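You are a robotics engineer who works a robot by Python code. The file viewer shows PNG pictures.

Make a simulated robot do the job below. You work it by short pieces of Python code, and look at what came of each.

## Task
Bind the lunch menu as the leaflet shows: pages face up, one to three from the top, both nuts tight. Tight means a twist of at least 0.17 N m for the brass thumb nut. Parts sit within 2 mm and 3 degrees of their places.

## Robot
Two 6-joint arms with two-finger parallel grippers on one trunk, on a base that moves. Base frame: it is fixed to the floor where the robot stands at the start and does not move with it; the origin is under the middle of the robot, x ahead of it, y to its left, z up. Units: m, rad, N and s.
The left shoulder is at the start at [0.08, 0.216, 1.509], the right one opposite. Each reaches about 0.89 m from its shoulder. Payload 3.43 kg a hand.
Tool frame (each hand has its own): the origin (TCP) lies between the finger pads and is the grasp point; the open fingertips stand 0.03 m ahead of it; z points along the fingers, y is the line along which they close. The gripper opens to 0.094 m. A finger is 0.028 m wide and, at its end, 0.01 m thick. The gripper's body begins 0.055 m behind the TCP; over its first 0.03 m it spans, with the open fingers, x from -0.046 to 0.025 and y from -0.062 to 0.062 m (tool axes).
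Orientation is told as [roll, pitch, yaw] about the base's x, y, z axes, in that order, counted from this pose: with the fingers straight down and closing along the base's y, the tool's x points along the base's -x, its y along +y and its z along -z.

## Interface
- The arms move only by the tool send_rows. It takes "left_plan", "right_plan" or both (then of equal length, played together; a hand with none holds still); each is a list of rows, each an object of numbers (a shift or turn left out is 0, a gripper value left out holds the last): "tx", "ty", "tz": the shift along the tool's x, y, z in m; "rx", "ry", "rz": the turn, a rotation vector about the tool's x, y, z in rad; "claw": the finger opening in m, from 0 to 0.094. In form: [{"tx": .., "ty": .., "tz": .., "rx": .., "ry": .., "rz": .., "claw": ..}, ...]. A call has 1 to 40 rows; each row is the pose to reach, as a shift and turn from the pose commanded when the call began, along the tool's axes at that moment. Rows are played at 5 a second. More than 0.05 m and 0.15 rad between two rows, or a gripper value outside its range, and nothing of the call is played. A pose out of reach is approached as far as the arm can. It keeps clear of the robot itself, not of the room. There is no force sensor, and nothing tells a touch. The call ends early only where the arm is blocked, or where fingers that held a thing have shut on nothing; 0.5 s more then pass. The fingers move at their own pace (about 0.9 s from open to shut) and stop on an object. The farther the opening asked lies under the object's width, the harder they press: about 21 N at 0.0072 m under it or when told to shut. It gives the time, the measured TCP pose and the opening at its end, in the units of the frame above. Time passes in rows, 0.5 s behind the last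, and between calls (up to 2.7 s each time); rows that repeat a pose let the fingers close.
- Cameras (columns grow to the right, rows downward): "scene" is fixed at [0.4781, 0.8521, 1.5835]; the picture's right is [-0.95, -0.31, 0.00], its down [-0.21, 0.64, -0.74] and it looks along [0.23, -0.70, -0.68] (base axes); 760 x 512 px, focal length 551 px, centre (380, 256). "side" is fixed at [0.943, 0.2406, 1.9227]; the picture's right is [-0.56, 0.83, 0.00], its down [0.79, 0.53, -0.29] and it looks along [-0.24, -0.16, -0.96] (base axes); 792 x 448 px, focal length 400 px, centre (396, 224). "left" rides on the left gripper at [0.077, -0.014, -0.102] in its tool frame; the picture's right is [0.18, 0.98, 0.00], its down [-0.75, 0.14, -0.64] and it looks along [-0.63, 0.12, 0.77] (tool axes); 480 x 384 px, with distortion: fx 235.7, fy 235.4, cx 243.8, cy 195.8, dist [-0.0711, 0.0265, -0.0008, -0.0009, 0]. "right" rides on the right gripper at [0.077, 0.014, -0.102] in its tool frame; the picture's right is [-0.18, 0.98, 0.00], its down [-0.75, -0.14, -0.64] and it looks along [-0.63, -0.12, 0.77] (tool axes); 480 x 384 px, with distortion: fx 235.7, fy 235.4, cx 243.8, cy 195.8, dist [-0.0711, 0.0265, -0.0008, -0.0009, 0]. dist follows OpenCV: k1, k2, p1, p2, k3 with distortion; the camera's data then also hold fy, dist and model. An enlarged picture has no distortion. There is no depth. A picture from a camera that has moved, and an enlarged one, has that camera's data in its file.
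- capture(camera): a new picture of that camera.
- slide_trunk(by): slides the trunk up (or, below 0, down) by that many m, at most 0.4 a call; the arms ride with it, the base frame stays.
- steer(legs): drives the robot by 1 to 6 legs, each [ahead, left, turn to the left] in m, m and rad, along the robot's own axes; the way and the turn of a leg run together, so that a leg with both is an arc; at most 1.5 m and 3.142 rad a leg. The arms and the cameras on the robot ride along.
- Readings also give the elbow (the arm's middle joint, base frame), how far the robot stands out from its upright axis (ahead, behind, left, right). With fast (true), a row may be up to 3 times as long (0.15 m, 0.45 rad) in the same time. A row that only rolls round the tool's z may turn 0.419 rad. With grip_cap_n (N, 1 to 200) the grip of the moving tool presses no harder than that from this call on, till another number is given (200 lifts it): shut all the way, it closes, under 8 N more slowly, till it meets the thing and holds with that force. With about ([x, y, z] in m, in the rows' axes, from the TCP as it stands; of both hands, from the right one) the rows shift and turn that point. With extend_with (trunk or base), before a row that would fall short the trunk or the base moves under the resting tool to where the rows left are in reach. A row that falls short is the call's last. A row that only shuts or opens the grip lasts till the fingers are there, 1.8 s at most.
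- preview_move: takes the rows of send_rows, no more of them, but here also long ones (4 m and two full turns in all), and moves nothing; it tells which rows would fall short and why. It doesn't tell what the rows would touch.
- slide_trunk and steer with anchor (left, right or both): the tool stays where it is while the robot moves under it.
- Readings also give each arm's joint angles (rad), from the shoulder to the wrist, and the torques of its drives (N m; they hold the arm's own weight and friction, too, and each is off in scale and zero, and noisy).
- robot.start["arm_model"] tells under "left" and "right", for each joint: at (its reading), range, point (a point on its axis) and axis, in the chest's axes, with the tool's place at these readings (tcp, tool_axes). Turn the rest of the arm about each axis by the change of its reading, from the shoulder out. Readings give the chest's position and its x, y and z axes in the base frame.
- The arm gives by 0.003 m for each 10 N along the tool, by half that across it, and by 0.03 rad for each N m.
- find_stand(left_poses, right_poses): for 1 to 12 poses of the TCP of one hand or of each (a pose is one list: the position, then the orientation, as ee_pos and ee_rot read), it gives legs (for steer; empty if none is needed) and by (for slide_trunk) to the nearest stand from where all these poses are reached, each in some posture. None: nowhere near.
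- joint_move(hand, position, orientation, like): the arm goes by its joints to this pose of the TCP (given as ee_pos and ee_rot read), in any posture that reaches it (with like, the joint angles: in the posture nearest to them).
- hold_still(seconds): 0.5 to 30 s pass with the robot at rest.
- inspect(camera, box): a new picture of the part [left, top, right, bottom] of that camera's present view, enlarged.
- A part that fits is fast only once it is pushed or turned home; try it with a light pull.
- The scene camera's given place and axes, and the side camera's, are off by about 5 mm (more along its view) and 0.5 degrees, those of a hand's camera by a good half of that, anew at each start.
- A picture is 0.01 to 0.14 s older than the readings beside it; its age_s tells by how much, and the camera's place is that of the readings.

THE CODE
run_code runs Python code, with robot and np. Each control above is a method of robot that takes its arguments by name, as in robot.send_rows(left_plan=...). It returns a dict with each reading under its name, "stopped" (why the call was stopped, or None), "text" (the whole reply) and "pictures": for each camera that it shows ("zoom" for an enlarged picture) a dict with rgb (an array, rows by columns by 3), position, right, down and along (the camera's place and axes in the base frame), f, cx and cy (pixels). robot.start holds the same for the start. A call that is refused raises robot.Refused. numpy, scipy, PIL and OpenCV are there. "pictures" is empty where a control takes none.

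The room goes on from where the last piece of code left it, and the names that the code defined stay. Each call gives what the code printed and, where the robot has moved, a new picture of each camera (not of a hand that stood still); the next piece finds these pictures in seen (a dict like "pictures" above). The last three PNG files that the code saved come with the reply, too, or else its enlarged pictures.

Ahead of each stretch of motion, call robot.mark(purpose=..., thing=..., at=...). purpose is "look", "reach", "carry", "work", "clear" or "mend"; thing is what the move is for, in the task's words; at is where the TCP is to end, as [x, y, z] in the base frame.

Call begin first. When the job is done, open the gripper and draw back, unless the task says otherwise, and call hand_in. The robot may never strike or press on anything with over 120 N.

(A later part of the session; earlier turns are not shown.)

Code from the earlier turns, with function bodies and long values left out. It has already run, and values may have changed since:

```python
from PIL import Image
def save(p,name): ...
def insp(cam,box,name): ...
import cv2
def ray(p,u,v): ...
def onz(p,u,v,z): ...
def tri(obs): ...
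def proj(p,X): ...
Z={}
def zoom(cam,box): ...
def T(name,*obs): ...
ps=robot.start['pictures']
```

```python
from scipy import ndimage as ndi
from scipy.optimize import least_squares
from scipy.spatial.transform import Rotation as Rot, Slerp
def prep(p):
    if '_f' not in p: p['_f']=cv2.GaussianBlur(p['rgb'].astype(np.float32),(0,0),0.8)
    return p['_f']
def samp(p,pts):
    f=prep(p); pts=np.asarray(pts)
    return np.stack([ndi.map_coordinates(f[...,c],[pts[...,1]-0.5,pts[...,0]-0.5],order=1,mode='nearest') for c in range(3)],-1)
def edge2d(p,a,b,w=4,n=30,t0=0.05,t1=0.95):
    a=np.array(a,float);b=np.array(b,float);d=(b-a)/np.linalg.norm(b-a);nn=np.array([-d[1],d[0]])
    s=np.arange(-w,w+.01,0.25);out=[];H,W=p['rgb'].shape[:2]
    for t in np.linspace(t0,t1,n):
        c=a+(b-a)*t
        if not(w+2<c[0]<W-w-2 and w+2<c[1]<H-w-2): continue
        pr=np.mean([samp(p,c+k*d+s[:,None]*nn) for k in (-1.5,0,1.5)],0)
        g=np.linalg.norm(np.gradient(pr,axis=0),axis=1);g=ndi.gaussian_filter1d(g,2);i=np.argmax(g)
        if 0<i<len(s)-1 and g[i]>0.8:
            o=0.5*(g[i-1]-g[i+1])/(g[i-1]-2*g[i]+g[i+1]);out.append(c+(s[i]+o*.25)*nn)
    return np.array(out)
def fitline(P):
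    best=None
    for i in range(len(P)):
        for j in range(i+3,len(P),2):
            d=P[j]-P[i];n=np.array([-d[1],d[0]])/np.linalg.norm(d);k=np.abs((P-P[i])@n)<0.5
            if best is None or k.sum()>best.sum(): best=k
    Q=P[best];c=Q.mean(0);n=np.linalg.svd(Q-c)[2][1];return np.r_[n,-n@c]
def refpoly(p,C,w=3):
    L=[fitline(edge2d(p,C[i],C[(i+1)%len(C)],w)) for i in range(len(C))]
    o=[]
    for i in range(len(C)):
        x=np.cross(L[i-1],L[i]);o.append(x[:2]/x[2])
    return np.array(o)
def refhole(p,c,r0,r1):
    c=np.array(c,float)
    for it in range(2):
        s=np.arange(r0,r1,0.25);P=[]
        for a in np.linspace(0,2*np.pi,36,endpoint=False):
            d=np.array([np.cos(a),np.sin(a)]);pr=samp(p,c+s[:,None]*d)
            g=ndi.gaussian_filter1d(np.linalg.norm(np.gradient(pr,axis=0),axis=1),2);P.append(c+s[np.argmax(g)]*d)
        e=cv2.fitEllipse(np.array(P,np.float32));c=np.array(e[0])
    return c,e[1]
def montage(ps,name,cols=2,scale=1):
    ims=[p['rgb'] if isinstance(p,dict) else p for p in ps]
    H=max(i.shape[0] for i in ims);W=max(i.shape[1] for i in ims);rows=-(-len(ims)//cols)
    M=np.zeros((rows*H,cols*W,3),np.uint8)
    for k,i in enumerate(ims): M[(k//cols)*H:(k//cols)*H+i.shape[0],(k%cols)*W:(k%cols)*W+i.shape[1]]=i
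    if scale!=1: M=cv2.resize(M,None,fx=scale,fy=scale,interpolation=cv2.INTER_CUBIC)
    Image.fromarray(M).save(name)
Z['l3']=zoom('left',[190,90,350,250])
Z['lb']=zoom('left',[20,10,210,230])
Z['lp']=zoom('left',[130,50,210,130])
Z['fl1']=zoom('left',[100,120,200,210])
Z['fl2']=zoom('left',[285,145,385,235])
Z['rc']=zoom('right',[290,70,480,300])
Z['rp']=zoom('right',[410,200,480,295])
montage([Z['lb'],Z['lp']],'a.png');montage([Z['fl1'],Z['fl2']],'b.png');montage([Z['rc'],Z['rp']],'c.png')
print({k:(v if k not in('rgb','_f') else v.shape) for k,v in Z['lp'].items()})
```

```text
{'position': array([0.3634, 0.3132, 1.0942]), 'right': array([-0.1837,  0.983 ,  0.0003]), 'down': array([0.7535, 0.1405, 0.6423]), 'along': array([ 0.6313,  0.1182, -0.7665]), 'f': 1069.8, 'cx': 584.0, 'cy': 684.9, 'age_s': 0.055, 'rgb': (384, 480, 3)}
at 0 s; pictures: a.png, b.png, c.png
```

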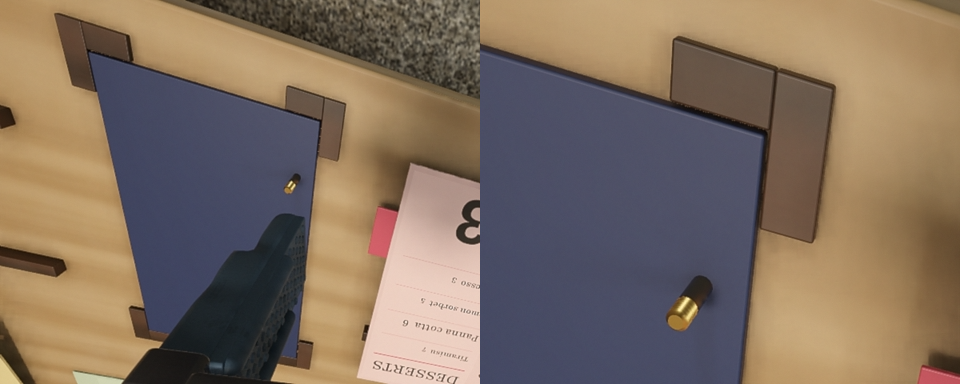

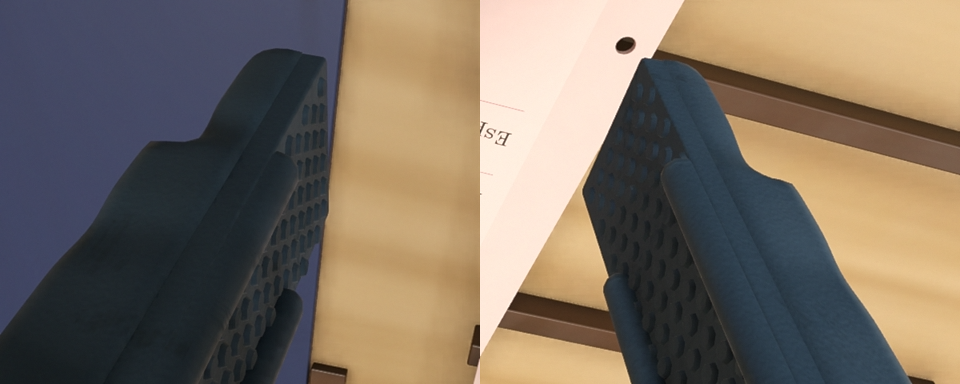

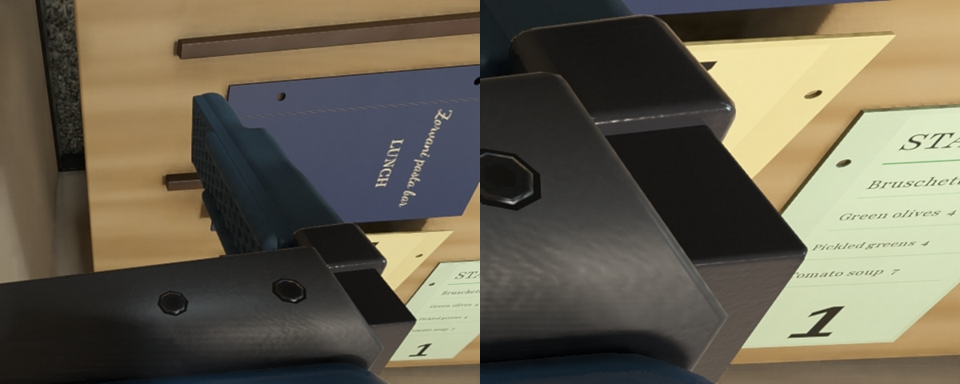

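```python
R0=np.diag([-1.,1,-1])
def rpy2R(r): return Rot.from_euler('xyz',r).as_matrix()@R0
def R2rpy(R): return Rot.from_matrix(R@R0.T).as_euler('xyz')
def hp(r,h): return np.array(r[h+'_ee_pos'],float),rpy2R(r[h+'_ee_rot'])
cams={'c':'scene','s':'side','l':'left','r':'right'}
for k,p in Z.items():
    p['cam']={'gl':'scene','gr':'scene','grs':'side','tab':'scene','fr1':'right','fr2':'right','fl1':'left','fl2':'left'}.get(k) or cams[k[0]]
OBS=[] # (name, pic, u, v, sigma)
def add(n,k,uv,s=1.0): OBS.append((n,Z[k] if isinstance(k,str) else k,uv[0],uv[1],s))
def addpoly(pre,k,C,skip=()):
    Q=refpoly(Z[k],C); print(pre,k,np.round(Q-np.array(C),1).tolist())
    for n,q in zip(['TL','TR','BR','BL'],Q):
        if n not in skip: add(pre+n,k,q)
addpoly('p1','s1',[(431,26),(586,151),(359,429),(201,293)])
for n,q in dict(TL=(631,220),TR=(480,448),BL=(120,73)).items(): add('p1'+n,'c1',q)
addpoly('p2','s2',[(474,417),(329,292),(549,40),(696,157)])
for n,q in dict(TL=(69,375),TR=(194,228),BR=(618,299),BL=(518,463)).items(): add('p2'+n,'c2',q)
addpoly('p3','s5',[(370,412),(204,286),(394,36),(556,152)])
for n,q in dict(TL=(102,236),TR=(223,22),BR=(650,176),BL=(569,426)).items(): add('p3'+n,'c3',q)
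for n,q in dict(TL=(243,361),TR=(75,330),BR=(149,30),BL=(391,101)).items(): add('p3'+n,'l3',q)
for n,k,c,r in [('p1hT','c1',(528,210),8),('p1hT','s1',(404,79),5),('p1hB','c1',(190,112),7),('p1hB','s1',(252,255),5),('p2hT','c2',(152,377),6),('p2hT','s2',(501,362),5),('p2hB','c2',(445,433),6),('p2hB','s2',(648,191),5),('p3hT','c3',(185,247),7),('p3hT','s5',(390,356),5),('p3hB','c3',(491,371),7),('p3hB','s5',(513,186),5),('p3hB','fl2',(145,45),9),('p3hT','l3',(248,327),4),('sh1','s2',(306,356),5),('sh2','s2',(148,222),5),('sh1','c2',(102,224),6),('sh2','c2',(225,82),5),('cvhT','cc',(415,352),7),('cvhB','cc',(486,183),6),('cvhT','s4',(479,243),5),('cvhB','s4',(322,126),5),('cvhB','fr2',(306,47),10),('nA','cn',(432,150),10),('nB','cn',(342,293),10),('nA','s6',(336,163),7),('nB','s6',(431,238),7),('p2hT','rp',(333,95),7),('p1hT','rp',(363,163),7)]:
    q,e=refhole(Z[k],c,1.5,r+3); print(n,k,np.round(q-c,1),np.round(e,1))
    add(n,k,q if np.linalg.norm(q-c)<1.3 else c,0.7)
add('cvTL','cc',(415,414));add('cvTL','s4',(534,266));add('cvTR','cc',(142,305));add('cvTR','s4',(407,397));add('cvBL','cc',(525,148));add('cvBL','s4',(290,85));add('cvBR','cc',(283,56));add('cvBR','s4',(156,203));add('cvBL','fr2',(187,22),2);add('cvTR','rc',(462,215))
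add('p2TL','rp',(328,119));add('p2BL','rp',(416,32));add('p1TL','rp',(383,109));add('p1BR','rp',(447,336))
add('postF','cb',(191.5,239));add('postF','s3',(406,336));add('postN','cb',(528,351));add('postN','s3',(533.5,175));add('postN','lp',(197,322))
add('bkBL','lp',(285,135));add('bkBL','s3',(573,154));add('bkBR','lb',(89,52));add('bkBR','s3',(419,44));add('bkTL','cb',(93,267));add('bkTL','s3',(379,400));add('bkTR','cb',(207,63));add('bkTR','s3',(223,277))
# features on the hands
HOBS=[] # (kind, sx, sy, width, pose, pic,u,v,sigma)
PL=hp(robot.start,'left');PR=hp(robot.start,'right')
for sx,sy,P,k,uv in [(1,-1,PL,'fl1',(325,57)),(-1,-1,PL,'fl1',(328,212)),(1,1,PL,'fl2',(164,58)),(-1,1,PL,'fl2',(103,190)),(1,-1,PR,'fr1',(303,53)),(-1,-1,PR,'fr1',(368,195)),(1,1,PR,'fr2',(99,46)),(-1,1,PR,'fr2',(96,200))]:
    HOBS.append(('pad',sx,sy,0.094,P,Z[k],uv[0],uv[1],2))
for sx,P,k,uv in [(-1,PL,'gl',(297,324)),(1,PL,'gl',(349,337)),(-1,PR,'gr',(285,317)),(1,PR,'gr',(323,322)),(-1,PR,'grs',(472,288)),(1,PR,'grs',(492,263))]:
    HOBS.append(('screw',sx,1,0.094,P,Z[k],uv[0],uv[1],2.5))
CAL={c:np.zeros(6) for c in ['scene','side','left','right']}
def cor(p,cal=None):
    c=(cal or CAL)[p['cam']];M=np.array([p['right'],p['down'],p['along']]).T
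    U,_,Vt=np.linalg.svd(M);M=U@Vt
    M2=M@Rot.from_rotvec(c[3:]).as_matrix();q=dict(p)
    q['position']=np.array(p['position'])+M@c[:3];q['right'],q['down'],q['along']=M2.T;return q
def BA(verbose=True):
    global CAL,PT,HF
    names=sorted({o[0] for o in OBS if sum(q[0]==o[0] for q in OBS)>1})
    X0=np.array([tri([(cor(o[1]),o[2],o[3]) for o in OBS if o[0]==n])[0] for n in names])
    cn=list(CAL)
    def unpack(x): return {c:x[6*i:6*i+6] for i,c in enumerate(cn)},x[24:30],dict(zip(names,x[30:].reshape(-1,3)))
    def res(x):
        cal,hf,pt=unpack(x);r=[];cache={}
        def C(p):
            if id(p) not in cache: cache[id(p)]=cor(p,cal)
            return cache[id(p)]
        for n,p,u,v,s in OBS:
            if n in pt: r+=list((proj(C(p),pt[n])-(u,v))/s)
        for kind,sx,sy,w,P,p,u,v,s in HOBS:
            l=[sx*hf[0],sy*(w/2+hf[1]),hf[2]] if kind=='pad' else [sx*hf[3],sy*(w/2+hf[4]),hf[5]]
            r+=list((proj(C(p),P[0]+P[1]@l)-(u,v))/s)
        for c in cn:
            k=1 if c in('scene','side') else .6
            r+=list(cal[c]/(k*np.array([.004,.004,.008,.007,.007,.007])))
        r+=list((hf-[.013,0,.03,.007,.016,-.045])/[.002,.0005,.0005,.003,.004,.01])
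        for a,b in [('p1TL','p1BL'),('p1TL','p1TR'),('p1TL','p2TR'),('p3hT','p3hB'),('p3TL','p3BR'),('bkBL','bkTR'),('bkBR','bkTL'),('p1hT','p1hB'),('sh1','sh2'),('postF','postN')]: r.append((pt[a][2]-pt[b][2])/.0004)
        return np.array(r)
    s=least_squares(res,np.r_[np.concatenate([CAL[c] for c in cn]),[.013,0,.03,.007,.016,-.045],X0.ravel()],loss='soft_l1',x_scale=.001)
    CAL,HF,PT=unpack(s.x);sd=np.sqrt(np.diag(np.linalg.inv(s.jac.T@s.jac)))
    if verbose:
        print('rms',np.sqrt(np.mean(s.fun**2)),'max',np.abs(s.fun).max());print(CAL);print(HF)
        for i,n in enumerate(names): print(n,PT[n],np.round(sd[30+3*i:33+3*i]*1000,1))
    return s
s=BA()
```

```text
p1 s1 [[0.0, 0.1], [0.3, 0.1], [-2.2, 1.7], [-1.5, -0.5]]
p2 s2 [[-0.4, 1.2], [-1.2, -0.5], [0.7, -1.2], [1.4, -0.3]]
p3 s5 [[-0.5, 2.1], [-0.6, -1.0], [0.3, -1.2], [0.8, -0.0]]
p1hT c1 [0.1 0.2] [10.8 16.8]
p1hT s1 [0.4 0.5] [9.4 9.9]
p1hB c1 [ 0.3 -0.1] [ 9.9 16.4]
p1hB s1 [0.6 0. ] [ 9.7 10.3]
p2hT c2 [-0.4 -0.2] [ 7.4 13.2]
p2hT s2 [0.5 0.5] [9.  9.7]
p2hB c2 [-0.2  0.9] [ 8.  13.9]
p2hB s2 [-0.1  0.3] [8.3 9. ]
p3hT c3 [0.7 0.4] [11.7 13.4]
p3hT s5 [0.4 0.9] [8.9 9.6]
p3hB c3 [-0.3 -0. ] [12.9 14.5]
p3hB s5 [ 0.2 -0.2] [8.3 9.2]
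p3hB fl2 [0.8 0.6] [16.3 20.4]
p3hT l3 [0.5 0.1] [5.4 7.9]
sh1 s2 [-0.2  0.6] [ 9.4 10.4]
sh2 s2 [0.7 0.2] [ 8.9 10.3]
sh1 c2 [ 0.2 -0.1] [ 6.9 12.6]
sh2 c2 [-0.2  0.2] [ 5.8 11.8]
cvhT cc [-0.4  0.4] [ 8.3 13.4]
cvhB cc [ 0.5 -0.3] [ 6.8 12.4]
cvhT s4 [-0.   1.2] [5.2 8.6]
cvhB s4 [-0.3  0. ] [7.1 9.2]
cvhB fr2 [2.1 1.3] [13.1 25.2]
nA cn [0.2 0.8] [18.  21.7]
nB cn [0.2 1. ] [19.3 23.1]
nA s6 [-0.3  0.9] [13.5 14.4]
nB s6 [0.2 0.6] [13.8 14.9]
p2hT rp [0.6 0.1] [ 5.6 21.6]
p1hT rp [0.7 0.4] [ 6.1 15.6]
rms 23.678613470173836 max 275.7667709490364
{'scene': array([-0.0051,  0.0018,  0.0027,  0.0043,  0.0005, -0.0072]), 'side': array([ 0.0016,  0.0035,  0.0039,  0.0039, -0.002 ,  0.0018]), 'left': array([-0.    , -0.0021, -0.0047,  0.0008,  0.0045, -0.0019]), 'right': array([ 0.0007,  0.0003,  0.0003, -0.0022,  0.    ,  0.0024])}
[ 0.0137  0.0011  0.0299  0.0075  0.0152 -0.0472]
bkBL [0.4425 0.2484 0.7854] [0.8 0.8 1.9]
bkBR [0.4289 0.0998 0.7848] [1.  1.2 1.7]
bkTL [0.6903 0.2246 0.7848] [1.  1.1 1.7]
bkTR [0.6767 0.0773 0.7855] [1.1 1.3 1.9]
cvBL [ 0.4864 -0.305   0.7835] [1.  0.8 1.9]
cvBR [ 0.6333 -0.3186  0.8064] [1.  1.5 2.2]
cvTL [ 0.51   -0.0573  0.7839] [0.9 1.2 2.1]
cvTR [ 0.6564 -0.0703  0.8065] [0.9 1.  1.7]
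cvhB [ 0.503  -0.2617  0.7856] [0.9 0.7 1.8]
cvhT [ 0.518  -0.1024  0.7855] [0.9 1.1 1.9]
nA [0.7769 0.4183 0.7947] [1.  1.1 1.5]
nB [0.7813 0.4703 0.7946] [1.  1.1 1.5]
p1BL [ 1.0065 -0.0525  0.782 ] [1.3 1.2 1.7]
p1BR [1.0131 0.1026 0.7874] [1.5 1.5 2.5]
p1TL [ 0.765  -0.0305  0.7819] [1.  1.1 1.7]
p1TR [0.778 0.114 0.782] [1.  1.1 1.7]
p1hB [ 0.9662 -0.0375  0.782 ] [1.2 1.1 1.7]
p1hT [ 0.8074 -0.023   0.7818] [1.  1.1 1.7]
p2BL [ 0.6782 -0.0694  0.807 ] [0.9 1.  1.6]
p2BR [ 0.6629 -0.2131  0.8071] [1.  1.4 2. ]
p2TL [ 0.8933 -0.0399  0.8278] [1.2 1.2 1.8]
p2TR [ 0.9037 -0.2381  0.7819] [1.2 1.3 1.7]
p2hB [ 0.7181 -0.0842  0.8029] [0.9 1.1 1.8]
p2hT [ 0.8551 -0.0511  0.828 ] [1.1 1.1 1.7]
p3BL [0.4696 0.4608 0.7955] [0.8 1.1 1.6]
p3BR [0.4561 0.3172 0.7952] [0.8 0.9 1.6]
p3TL [0.7116 0.4385 0.7952] [1.  1.1 1.6]
p3TR [0.6985 0.2948 0.7956] [1.  1.1 1.8]
p3hB [0.5101 0.4464 0.7958] [0.8 1.  1.5]
p3hT [0.6692 0.4314 0.7958] [0.9 1.1 1.5]
postF [0.6452 0.2164 0.8126] [0.9 1.  1.6]
postN [0.4862 0.2313 0.8126] [0.7 0.8 1.6]
sh1 [ 0.9498 -0.2189  0.7868] [1.2 1.3 2. ]
sh2 [ 0.9356 -0.3779  0.7868] [1.3 1.5 2. ]
at 0 s; pictures: none, as the robot has not moved
```

```python
OBS=[o for o in OBS if not(o[1] is Z['rp'] and o[0] in('p2TL','p2hT','p1BR'))]
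add('p2hB','rp',(333.6,95.1))
s=BA(False);print(np.sqrt(np.mean(s.fun**2)),np.abs(s.fun).max(),CAL,HF)
for a,b in [('bkBL','bkTL'),('bkBR','bkTR'),('postN','postF'),('p3hB','p3hT'),('p1hT','p1hB'),('p2hB','p2hT'),('cvhB','cvhT'),('sh2','sh1')]:
    d=PT[b]-PT[a];print(a,b,np.degrees(np.arctan2(d[1],d[0])),np.linalg.norm(d))
YAW=np.radians(-5.4);RT=Rot.from_euler('z',YAW).as_matrix()
def t2b(p): return RT@np.array(p,float)
def b2t(p): return RT.T@np.array(p,float)
for n in PT: print(n,b2t(PT[n]))
ZT=0.780
def P_(k,u,v,z): return b2t(onz(cor(Z[k] if isinstance(k,str) else k),u,v,z))
def T(name,*obs):
    X,e=tri([(cor(Z[k] if isinstance(k,str) else k),u,v) for k,u,v in obs]); print(name,b2t(X),np.round(np.array(e)*1000,1)); return b2t(X)
for k in ps: ps[k]['cam']=k
print('table',P_(ps['side'],332,79,ZT),P_(ps['side'],187,224,ZT),P_(ps['side'],651,307,ZT),P_(ps['right'],242,6,ZT),P_('lb',300,33,ZT))
print('wall right',P_(ps['right'],215,2,0.08),P_(ps['right'],228,100,0.08),P_(ps['right'],224,2,0.0),P_(ps['scene'],560,357,0.0),P_(ps['scene'],740,413,0.0))
print('wall far',P_(ps['right'],243,163,0.0))
print('tab1',P_('s1',553,197,.782),P_('s1',568,210,.782),P_('s1',530,258,.782),P_('tab',513,287,.782),P_('tab',457,371,.782),P_('tab',155,271,.782))
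T('tab2a',('c2',375,239),('s2',405,170));T('tab2b',('c2',449,251),('s2',444,127))
T('tab3a',('c3',506,96),('s5',313,105));T('tab3b',('c3',585,123),('s5',347,62))
T('block top a',('c2',477,194),('s2',377,85))
T('block top d',('c2',574,230),('s2',443,38))
T('rail cov end a',('cc',174,450),('s4',535,422))
T('rail cov end b',('cc',196,455),('s4',545,412))
T('rail cov end c',('cc',379,53),('s4',158,133))
print('rail',P_('s4',270,22,.792),P_('s4',280,12,.792),P_('s4',644,296,.792),P_('s4',654,285,.792))
print('rail3',P_('s5',241,221,.792),P_('s5',250,211,.792),P_('s5',790,400,.792),P_('s5',521,202,.792))
T('mat c2',('cn',598,123),('s6',314,52))
T('jig',('cb',191,37),('s3',192,281))
T('leaf top R',('c1',203,439),('s1',684,262))
T('leaf corner',(ps['scene'],247,181),(ps['side'],376,331));T('leaf foot',(ps['scene'],328,318),(ps['side'],420,296))
```

```text
0.4619954697014986 3.091615992460447 {'scene': array([-0.0053,  0.0022,  0.0026,  0.0045,  0.0004, -0.005 ]), 'side': array([-0.0006,  0.0006,  0.0039,  0.001 , -0.0009,  0.0037]), 'left': array([ 0.0001, -0.0023, -0.0033,  0.0013,  0.0036, -0.0011]), 'right': array([ 0.0007,  0.0002,  0.0021, -0.001 ,  0.0009, -0.0012])} [ 0.0136  0.0006  0.0299  0.0075  0.0154 -0.0462]
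bkBL bkTL -5.613359714172264 0.24917608146628323
bkBR bkTR -5.34198917892355 0.2489764747248637
postN postF -5.509188835934439 0.1598247679928051
p3hB p3hT -5.479525699718735 0.1599441152536052
p1hT p1hB -5.479134766718071 0.15992670267439063
p2hB p2hT -6.103699971745044 0.15985870937340957
cvhB cvhT 84.53319191839518 0.15989787725636684
sh2 sh1 84.77539289423557 0.15959607050198135
bkBL [0.4178 0.2891 0.784 ]
bkBR [0.4181 0.1397 0.7834]
bkTL [0.6669 0.2881 0.7834]
bkTR [0.667  0.14   0.7841]
cvBL [ 0.5129 -0.2582  0.782 ]
cvBR [ 0.6604 -0.2583  0.8051]
cvTL [ 0.5134 -0.0094  0.7823]
cvTR [ 0.6603 -0.0086  0.8053]
cvhB [ 0.5253 -0.2136  0.7841]
cvhT [ 0.5255 -0.0537  0.7839]
nA [0.7354 0.4893 0.7935]
nB [0.7349 0.5416 0.7934]
p1BL [1.008  0.0411 0.7809]
p1TL [0.7645 0.0414 0.7809]
p1TR [0.7646 0.1861 0.7809]
p1hB [0.9662 0.0525 0.7812]
p1hT [0.8063 0.0528 0.7812]
p2BL [ 0.6814 -0.0055  0.8055]
p2BR [ 0.6801 -0.1505  0.8058]
p2TL [ 0.9242 -0.0085  0.7811]
p2TR [ 0.9226 -0.1533  0.7809]
p2hB [ 0.7233 -0.017   0.8019]
p2hT [ 0.8823 -0.0189  0.7856]
p3BL [0.425  0.5033 0.794 ]
p3BR [0.4248 0.3589 0.7938]
p3TL [0.6683 0.5033 0.7938]
p3TR [0.6686 0.3589 0.7942]
p3hB [0.4667 0.4926 0.7943]
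p3hT [0.6267 0.4924 0.7944]
postF [0.6227 0.2758 0.8112]
postN [0.4629 0.2761 0.8112]
sh1 [ 0.9666 -0.1298  0.786 ]
sh2 [ 0.9671 -0.2894  0.786 ]
table [ 0.3829 -0.3829  0.78  ] [ 1.0361 -0.3806  0.78  ] [0.3848 0.8129 0.78  ] [ 0.3781 -0.3833  0.78  ] [0.3699 0.2704 0.78  ]
wall right [ 0.3597 -0.4774  0.08  ] [ 0.692  -0.4762  0.08  ] [ 0.3614 -0.4522  0.    ] [ 0.2892 -0.468   0.    ] [-0.2883 -0.475   0.    ]
wall far [ 1.058  -0.4465  0.    ]
tab1 [0.8044 0.1888 0.782 ] [0.8049 0.2027 0.782 ] [0.847  0.2033 0.782 ] [0.8042 0.188  0.782 ] [0.8038 0.2045 0.782 ] [0.8478 0.204  0.782 ]
tab2a [ 0.8215 -0.1687  0.7922] [0.5 0.5]
tab2b [ 0.7792 -0.1678  0.7967] [0.1 0.1]
tab3a [0.5085 0.3424 0.7943] [0.2 0.2]
tab3b [0.4649 0.3428 0.7953] [0.5 0.5]
block top a [ 0.7863 -0.2306  0.7928] [0.8 0.8]
block top d [ 0.7269 -0.2193  0.7922] [0.1 0.1]
rail cov end a [0.6134 0.0727 0.7906] [0.8 0.8]
rail cov end b [0.6025 0.0734 0.7917] [0.2 0.2]
rail cov end c [ 0.6128 -0.3047  0.792 ] [0.4 0.4]
rail [ 0.484  -0.3032  0.792 ] [ 0.4722 -0.3031  0.792 ] [0.4838 0.0731 0.792 ] [0.472  0.0734 0.792 ]
rail3 [0.6132 0.3522 0.792 ] [0.603 0.353 0.792] [0.4733 0.7298 0.792 ] [0.4724 0.504  0.792 ]
mat c2 [0.6984 0.4539 0.7815] [0.2 0.2]
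jig [0.6827 0.1232 0.7822] [0.4 0.4]
leaf top R [0.8009 0.2974 0.877 ] [9.8 9.8]
leaf corner [0.9172 0.2717 1.0435] [1.1 1.1]
leaf foot [0.7678 0.2917 0.7826] [0.5 0.5]
at 0 s; pictures: none, as the robot has not moved
```

```python
def zoom(cam,box):
    p=robot.inspect(camera=cam,box=[int(round(b)) for b in box])['pictures']['zoom'];p['cam']=cam;return p
Z['pf']=zoom('scene',[385,318,420,342]);Z['pn']=zoom('left',[150,103,174,124])
montage([Z['pf'],Z['pn']],'a.png');print(Z['pf']['f'],Z['pn']['f'],(PT['postF']-Z['pf']['position'])@Z['pf']['along'],(PT['postN']-Z['pn']['position'])@Z['pn']['along'])
Z['rob1']=zoom('side',[390,0,640,200]);save(Z['rob1'],'b.png')
Z['rob2']=zoom('scene',[480,270,760,512]);save(Z['rob2'],'c.png')
```

```text
8809.0 3512.6 1.0062087382367952 0.2851488080851327
at 0 s; pictures: a.png, b.png, c.png
```

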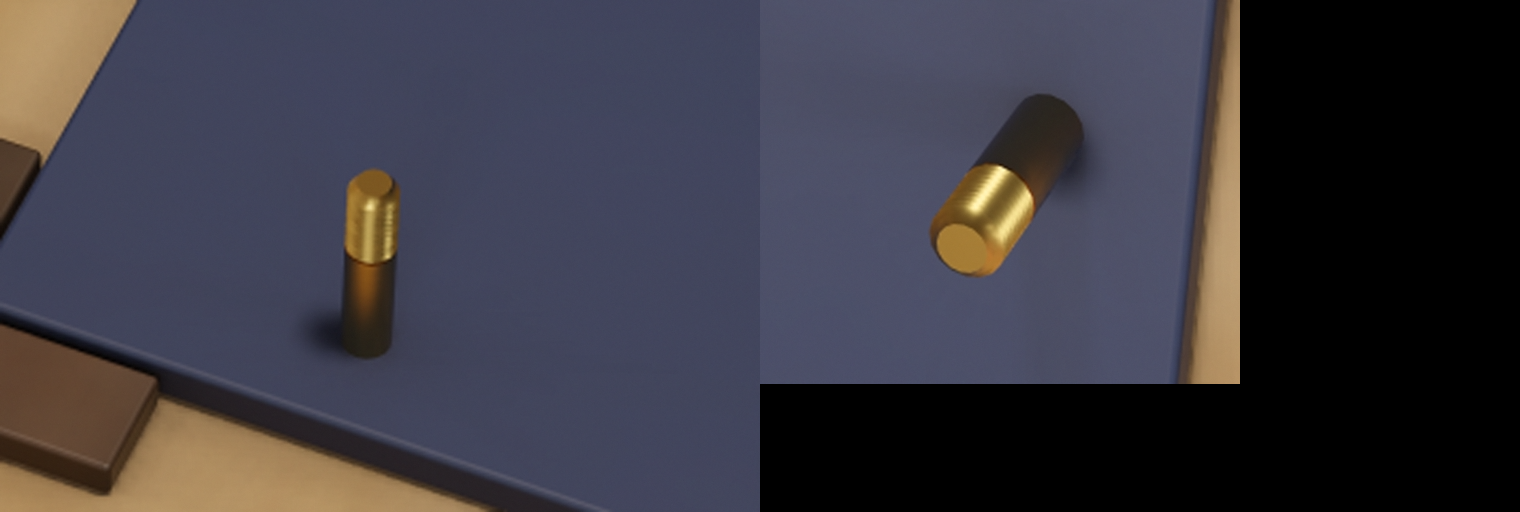

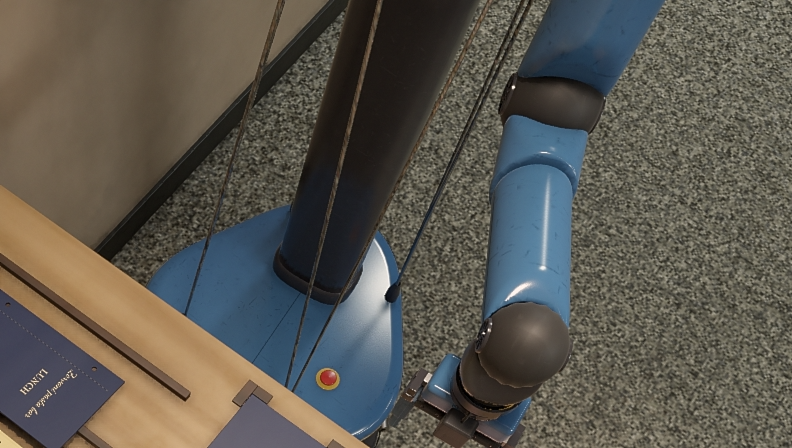

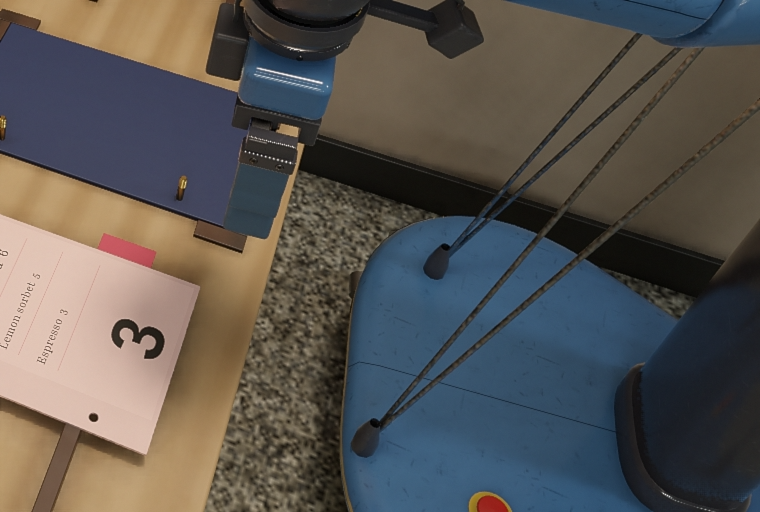

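```python
def plane(p,a,b):
    o,d1=ray(cor(p),*a);_,d2=ray(cor(p),*b);n=np.cross(d1,d2);return n,n@o
def line_at_z(p1,p2,z): return np.linalg.solve(np.array([p1[0],p2[0],[0,0,1]]),[p1[1],p2[1],z])
for z in (0.25,0.6,0.7,0.78,1.0):
    print(z,line_at_z(plane(Z['rob2'],(384,421),(700,48)),plane(Z['rob1'],(287,387),(380,0)),z),line_at_z(plane(Z['rob2'],(386,424),(759,103)),plane(Z['rob1'],(294,390),(490,0)),z))
X,e=tri([(cor(Z['rob2']),490,505),(cor(Z['rob1']),328,378)]);print('button',X,e)
for uv in [(343,420),(365,265),(420,218),(480,217),(620,430)]: print(onz(cor(Z['rob2']),*uv,X[2]-0.02))
for uv in [(402,330),(390,420),(375,235),(290,208),(300,292),(150,280)]: print(onz(cor(Z['rob1']),*uv,X[2]-0.02))
# wall corner in the scene picture
for uv in [(361,10),(359,120)]:
    o,d=ray(cor(ps['scene']),*uv);o=b2t(o);d=b2t(d);print('corner',o+d*(-0.485-o[1])/d[1])
AM=robot.start['arm_model']
def fk(h,q,full=False):
    m=AM[h];R=np.eye(3);t=np.zeros(3);pts=[]
    for i in range(7):
        a=np.array(m['axis'][i],float);p=np.array(m['point'][i],float);pts.append(R@p+t)
        if np.linalg.norm(a)<.5: continue
        Ri=Rot.from_rotvec(a/np.linalg.norm(a)*(q[i]-m['at'][i])).as_matrix()
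        t=t+R@(p-Ri@p);R=R@Ri
    P=R@np.array(m['tcp'])+t;Rt=R@np.array(m['tool_axes']).T
    return (P,Rt,pts) if full else (P,Rt)
def chest(r): return np.array(r['chest position'],float),np.array(r['chest axes'],float).T
IDX=[0,1,3,4,5,6]
def ik(h,P,R,ch,q0):
    Pl=ch[1].T@(np.array(P)-ch[0]);Rl=ch[1].T@R;rg=np.array(AM[h]['range'])[IDX]
    def f(x):
        q=np.zeros(7);q[IDX]=x;p,r=fk(h,q);return np.r_[p-Pl,0.2*Rot.from_matrix(r@Rl.T).as_rotvec()]
    s=least_squares(f,np.clip(np.array(q0,float)[IDX],rg[:,0]+.03,rg[:,1]-.03),bounds=(rg[:,0]+.02,rg[:,1]-.02),max_nfev=60)
    q=np.zeros(7);q[IDX]=s.x;return q,np.linalg.norm(s.fun)
YAW=np.radians(-5.5);RT=Rot.from_euler('z',YAW).as_matrix()
for n in ['postN','postF','p3hB','p3hT','p3BR','p3TR','p2hB','p2hT','p1hT','p1hB','p1TR','sh1','sh2']: print(n,b2t(PT[n]))
print(robot.find_stand(right_poses=[list(t2b([0.967,-0.21,0.811]))+[0,0,YAW]])['text'])
print(robot.find_stand(right_poses=[list(t2b([0.826,0.2,0.811]))+[0,0,YAW+np.pi/2]])['text'])
```

```text
0.25 [0.2308 0.1159 0.25  ] [0.2315 0.1103 0.25  ]
0.6 [0.1632 0.07   0.6   ] [0.1569 0.1129 0.6   ]
0.7 [0.1438 0.0569 0.7   ] [0.1356 0.1136 0.7   ]
0.78 [0.1284 0.0465 0.78  ] [0.1185 0.1142 0.78  ]
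1.0 [0.0859 0.0176 1.    ] [0.0716 0.1158 1.    ]
button [0.092  0.146  0.2874] [np.float64(0.00024117699873869267), np.float64(0.0002411769987385415)]
[0.2497 0.0849 0.2674]
[ 0.2386 -0.1421  0.2674]
[ 0.1721 -0.2423  0.2674]
[ 0.0945 -0.2696  0.2674]
[-0.0597 -0.004   0.2674]
[-0.096   0.2176  0.2674]
[0.0926 0.2927 0.2674]
[-0.2625  0.0625  0.2674]
[-0.2205 -0.122   0.2674]
[-0.0566 -0.0012  0.2674]
[ 0.0919 -0.2768  0.2674]
corner [ 1.0539 -0.485   1.0771]
corner [ 1.0677 -0.485   0.7506]
postN [0.4624 0.2769 0.8112]
postF [0.6222 0.2769 0.8112]
p3hB [0.4659 0.4934 0.7943]
p3hT [0.6258 0.4935 0.7944]
p3BR [0.4242 0.3596 0.7938]
p3TR [0.668  0.36   0.7942]
p2hB [ 0.7234 -0.0157  0.8019]
p2hT [ 0.8824 -0.0174  0.7856]
p1hT [0.8062 0.0542 0.7812]
p1hB [0.9661 0.0542 0.7812]
p1TR [0.7643 0.1874 0.7809]
sh1 [ 0.9669 -0.1281  0.786 ]
sh2 [ 0.9676 -0.2877  0.786 ]
legs: [[0.225, 0.0, 0.0], [0.0, 0.0, 0.262]]
by: -0.3
legs: [[0.225, 0.15, 0.0], [0.0, 0.0, 0.524]]
by: -0.2
at 0 s; pictures: scene, side
```

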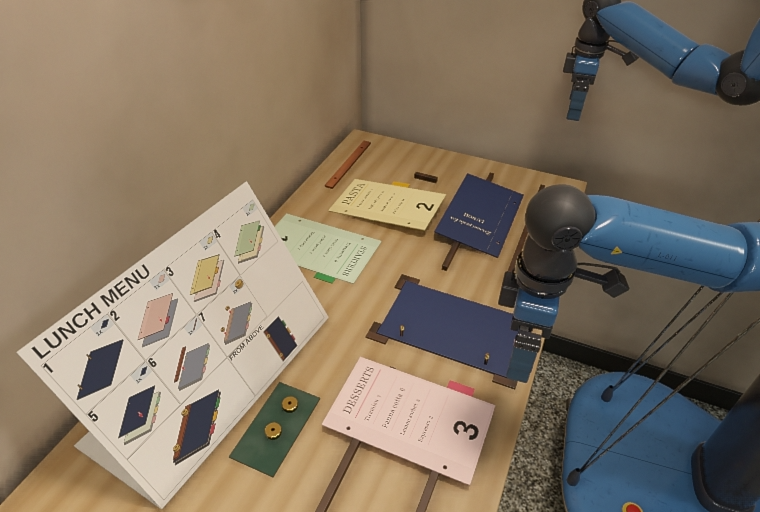

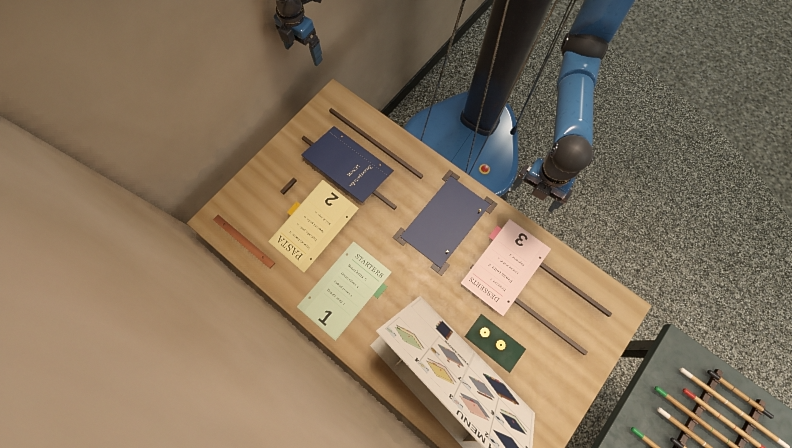

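```python
ST=robot.start
CMD={h:(b2t(hp(ST,h)[0]),RT.T@rpy2R([0,0,0])) for h in('left','right')}
CLAW={'left':0.094,'right':0.094}
def Rz(d): return Rot.from_euler('z',d,degrees=True).as_matrix()
def Ry(d): return Rot.from_euler('y',d,degrees=True).as_matrix()
def Rx(d): return Rot.from_euler('x',d,degrees=True).as_matrix()
def DOWN(yaw): return Rz(yaw)@R0
def meas(h,r=None):
    P,R=hp(r or ST,h);return b2t(P),RT.T@R
def path(start,wps,claw0,v=0.04,w=0.13,blend=0.8,ease=True,nmin=1):
    # wps: (P,R,claw); corners rounded, eased ends
    Ps=[np.array(start[0],float)];Rs=[start[1]];Cs=[claw0]
    for wp in wps:
        Ps.append(Ps[-1] if wp[0] is None else np.array(wp[0],float));Rs.append(Rs[-1] if wp[1] is None else wp[1]);Cs.append(wp[2] if len(wp)>2 and wp[2] is not None else Cs[-1])
    L=[max(np.linalg.norm(Ps[i+1]-Ps[i])/(wps[i][3] if len(wps[i])>3 else v),Rot.from_matrix(Rs[i].T@Rs[i+1]).magnitude()/w,1e-3) for i in range(len(wps))]
    S=np.r_[0,np.cumsum(L)];sl=Slerp(S,Rot.from_matrix(np.array(Rs)));Ps=np.array(Ps)
    n=max(int(np.ceil(S[-1]+(min(2,S[-1]) if ease else 0))),nmin)
    sp=np.array([min(1,(i+1)/3,(n-i)/3) if ease else 1 for i in range(n)]);ss=np.cumsum(sp)/sp.sum()*S[-1]
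    out=[]
    for s in ss:
        s=min(s,S[-1]);b=min(blend,s,S[-1]-s);g=np.clip(s+np.linspace(-b,b,9),0,S[-1])
        out.append((np.array([np.interp(g,S,Ps[:,k]).mean() for k in range(3)]),sl(g).mean().as_matrix(),float(np.interp(s,S,Cs))))
    return out
def torows(h,poses,withclaw=True):
    P0,R_=CMD[h];rows=[];last=CLAW[h]
    for P,R,c in poses:
        t=R_.T@(P-P0);r=Rot.from_matrix(R_.T@R).as_rotvec()
        d=dict(zip(['tx','ty','tz','rx','ry','rz'],map(float,np.r_[t,r])))
        if c is not None and abs(c-last)>1e-9: d['claw']=float(np.clip(c,0,0.094));last=c
        rows.append(d)
    return rows
LOG=[]
def report(h):
    P,R=meas(h);print(h,'t',ST['time_s'],'P',P,'err mm',np.round((P-CMD[h][0])*1000,1),'deg',np.round(np.degrees(Rot.from_matrix(R@CMD[h][1].T).as_rotvec()),2),'w',ST[h+'_gripper_width'],'q',ST[h+'_joint angles'],'tau',ST[h+'_joint torques'],'chest z',ST['chest position'][2])
def play(plans,**kw):
    global ST
    n=max(len(p) for p in plans.values());plans={h:p+[p[-1]]*(n-len(p)) for h,p in plans.items()}
    for i in range(0,n,40):
        ST=robot.send_rows(**{h+'_plan':torows(h,p[i:i+40]) for h,p in plans.items()},**kw);LOG.append({k:v for k,v in ST.items() if k!='pictures'})
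        if ST['stopped']:
            print('STOPPED',ST['stopped'],ST['text'])
            for h in plans: CMD[h]=meas(h)
            raise RuntimeError('stopped')
        for h,p in plans.items():
            e=p[i:i+40][-1];CMD[h]=(e[0],e[1])
            if e[2] is not None: CLAW[h]=e[2]
    for h in plans: report(h)
def plan(h,wps,**k): return path(CMD[h],wps,CLAW[h],**k)
def go(h,wps,kw={},**k): play({h:plan(h,wps,**k)},**kw)
def grip(h,c,n=1,**kw): play({h:[(CMD[h][0],CMD[h][1],c)]*n},**kw)
def check(h,poses,ch=None,q=None,show=False):
    q=ST[h+'_joint angles'] if q is None else q;ch=ch or chest(ST);Q=[];E=[]
    for P,R,*_ in poses:
        q,e=ik(h,t2b(P),RT@R,ch,q);Q.append(q);E.append(e)
    Q=np.array(Q)
    if show: print(np.c_[Q[:,IDX],np.array(E)*1000].round(2))
    print(len(poses),'rows; max err mm',round(max(E)*1000,1),'qmin',Q.min(0).round(2),'qmax',Q.max(0).round(2));return Q
print([P_('s3',*uv,.783) for uv in [(384,53),(412,18),(454,47),(399,64),(192,281),(225,243)]])
pl=plan('left',[([0.486,0.3440,0.87],DOWN(-90),0.058),([0.486,0.3440,0.832],None,None,0.025)])
check('left',pl)
print(robot.preview_move(left_plan=torows('left',pl+[(np.array([0.486,0.344,0.82]),DOWN(-90),None),(np.array([0.483,0.128,0.812]),DOWN(-90),None)]))['text'])
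```

```text
[array([0.442 , 0.1242, 0.783 ]), array([0.4038, 0.1233, 0.783 ]), array([0.403 , 0.1641, 0.783 ]), array([0.4421, 0.1391, 0.783 ]), array([0.6824, 0.1243, 0.783 ]), array([0.6433, 0.1249, 0.783 ])]
17 rows; max err mm 0.0 qmin [ 0.18  0.07  0.    0.88 -0.   -1.83 -1.85] qmax [ 0.3   0.34  0.    1.76 -0.   -1.23 -0.34]
every row is in reach
at 0 s; pictures: scene, side
```

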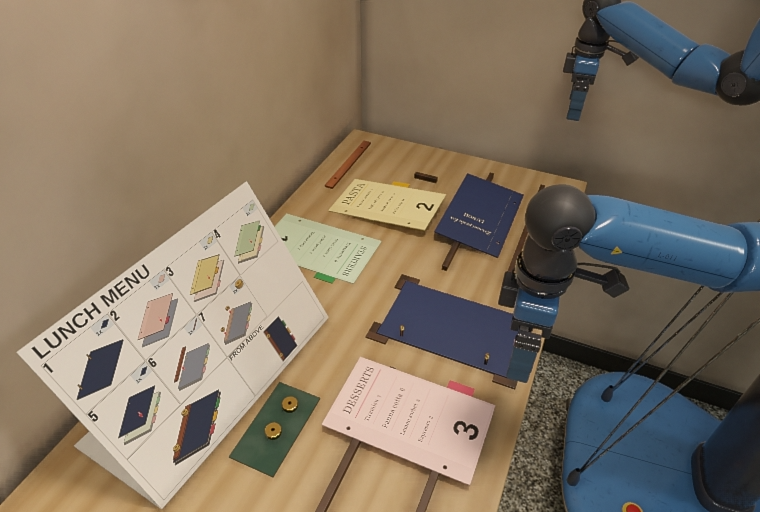

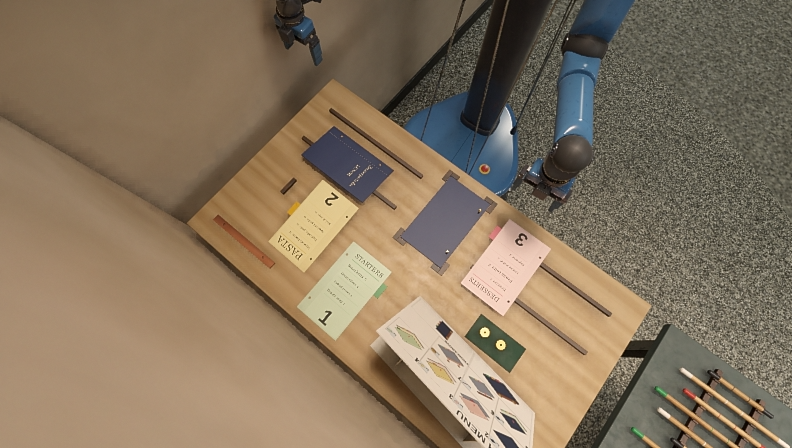

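```python
def zat(cam,Pt,half=20,base=None):
    b=dict(base or (ps[cam] if cam in('scene','side') else robot.capture(camera=cam)['pictures'][cam]));b['cam']=cam
    u,v=proj(cor(b),t2b(Pt));H,W=b['rgb'].shape[:2];hv=half*H/W
    return zoom(cam,[max(0,u-half),max(0,v-hv),min(W,u+half),min(H,v+hv)])
def marks(p,pts,col=(255,0,0),r=4):
    im=p['rgb'].copy()
    for X in pts:
        u,v=proj(cor(p),t2b(X))-0.5
        if abs(u)<5000 and abs(v)<5000:
            cv2.line(im,(int((u-r)*16),int(v*16)),(int((u+r)*16),int(v*16)),col,1,cv2.LINE_AA,4);cv2.line(im,(int(u*16),int((v-r)*16)),(int(u*16),int((v+r)*16)),col,1,cv2.LINE_AA,4)
    return im
REF={(c,n):zat(c,b2t(PT[n]),24) for c in('scene','side') for n in('postN','postF')}
montage([marks(p,[b2t(PT[k[1]])]) for k,p in REF.items()],'a.png')
robot.mark(purpose='reach',thing='page three',at=list(t2b([0.486,0.344,0.821])))
play({'left':pl})
def tips(h,w=None):
    P,R=meas(h);w=w or ST[h+'_gripper_width'];return [P+R@[sx*0.0136,sy*w/2,0.03] for sx in(1,-1) for sy in(1,-1)]
a=zat('scene',[0.486,0.35,0.81],55);b=zat('left',[0.486,0.35,0.797],85);c=zat('side',[0.486,0.35,0.81],45)
montage([marks(a,tips('left')),marks(c,tips('left'))],'b.png');montage([marks(b,tips('left')+[[0.4643,0.3435,0.794],[0.5079,0.3435,0.794],[0.4643,0.3598,0.794],[0.5079,0.3598,0.794]])],'c.png',1,2)
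```

```text
left t 3.9 P [0.4858 0.3444 0.8327] err mm [-0.2  0.4  0.7] deg [ 0.06  0.29 -0.01] w 0.0591 q [0.182, 0.347, 0.0, 0.88, 0.0, -1.23, -1.847] tau [0.03, 10.16, 0.64, 4.07, 0.01, -0.22, 0.04] chest z 1.5078
at 4 s; pictures: scene, left, side, a.png, b.png, c.png
```

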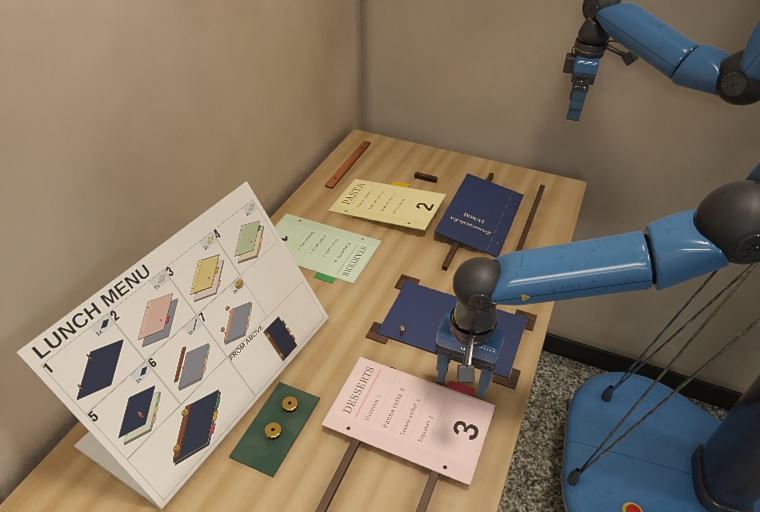

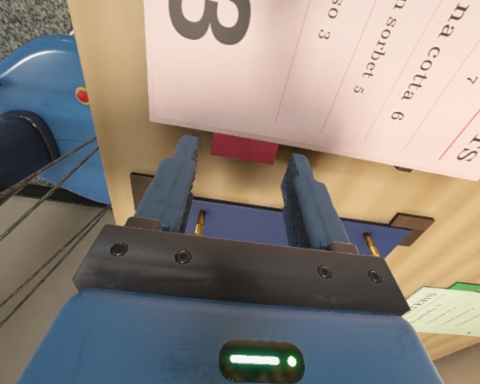

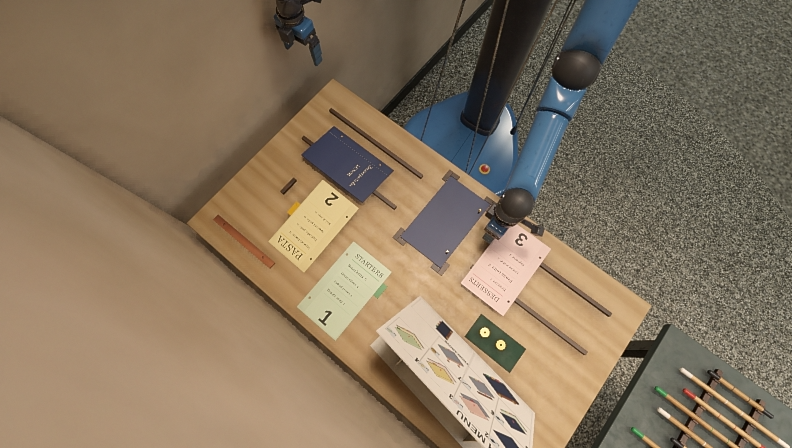

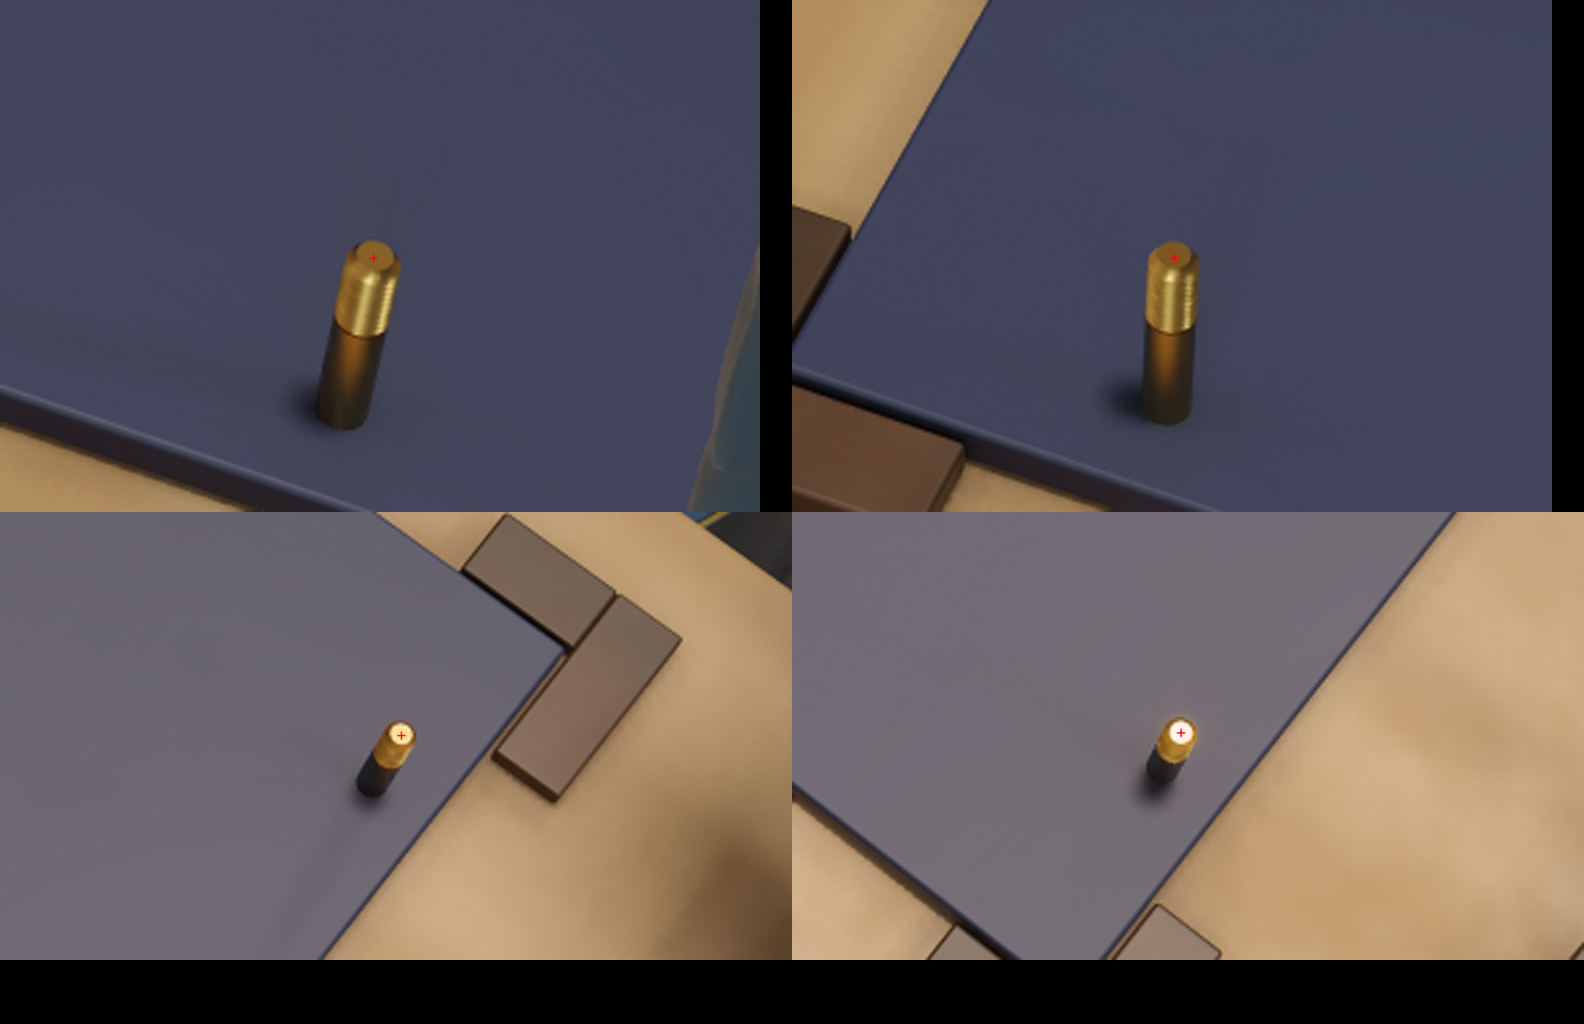

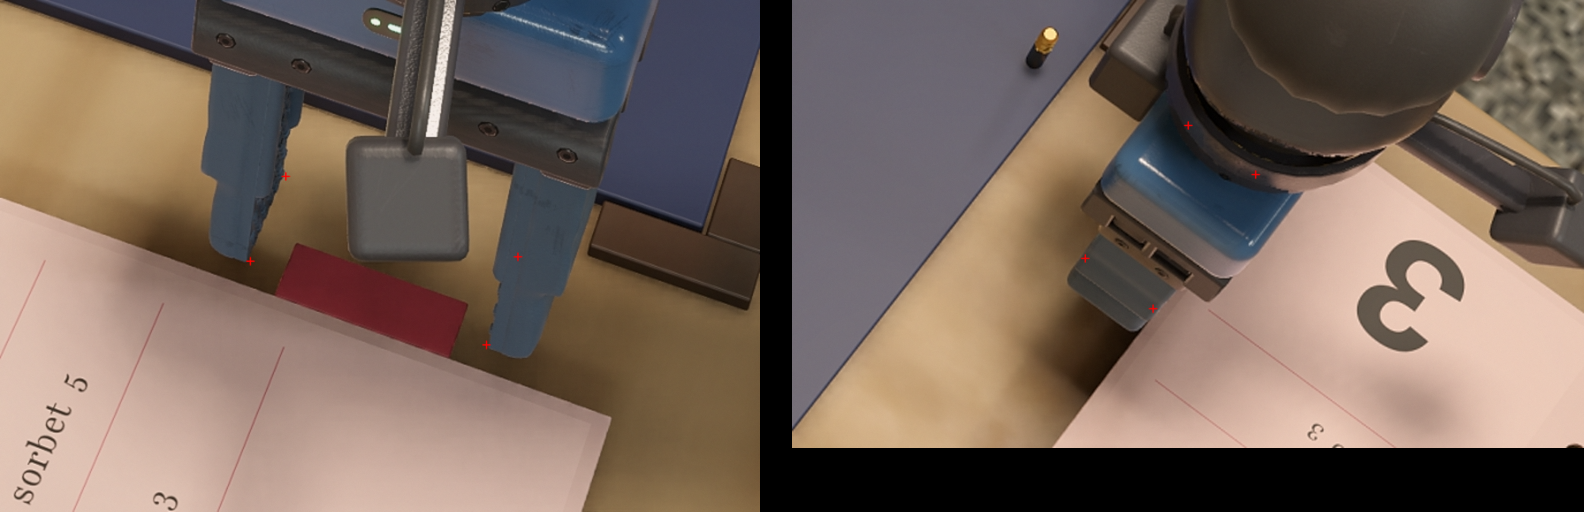

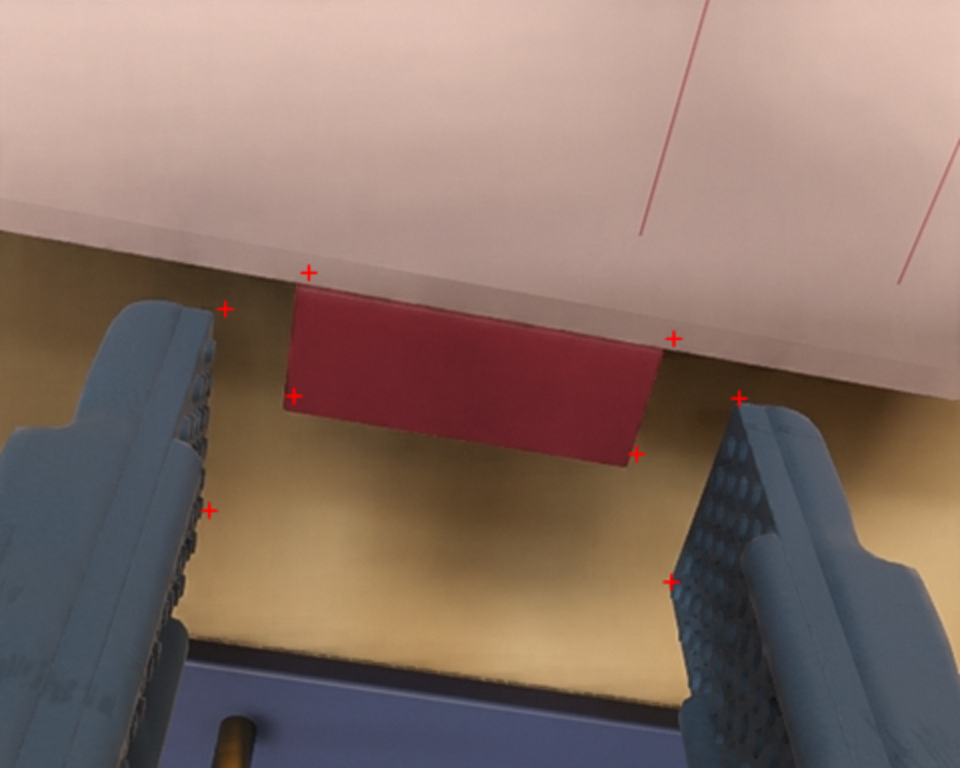

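```python
for n,ua,ub in [('t3ni',(451,356),(297,285)),('t3no',(467,303),(284,409)),('t3fo',(296,243),(628,466)),('t3fi',(276,296),(662,350))]:
    add(n,a,ua);add(n,b,np.array(ub)/2,1.5)
PL=hp(ST,'left')
for sx,sy,p,uv in [(1,1,a,(250,260)),(1,-1,a,(488,346)),(1,-1,b,(106.5,155.5)),(1,1,b,(370,203)),(-1,1,b,(336,297.5))]:
    HOBS.append(('pad',sx,sy,0.059,PL,p,uv[0],uv[1],2))
d=zat('left',b2t(PT['postN']),40);e=zat('left',b2t(PT['postF']),40);f=zat('left',b2t(PT['p3BR']),40)
montage([marks(d,[b2t(PT['postN'])]),marks(e,[b2t(PT['postF'])]),marks(f,[b2t(PT['p3BR'])])],'a.png',3)
print(PL[1].T@(b['position']-PL[0]), hp(robot.start,'left')[1].T@(ps['left']['position']-hp(robot.start,'left')[0]))
print(PL[1].T@b['along'], hp(robot.start,'left')[1].T@ps['left']['along'])
```

```text
[ 0.0778 -0.0153 -0.1018] [ 0.0781 -0.0143 -0.102 ]
[-0.632   0.1198  0.7655] [-0.6313  0.1174  0.7666]
at 4 s; pictures: a.png
```

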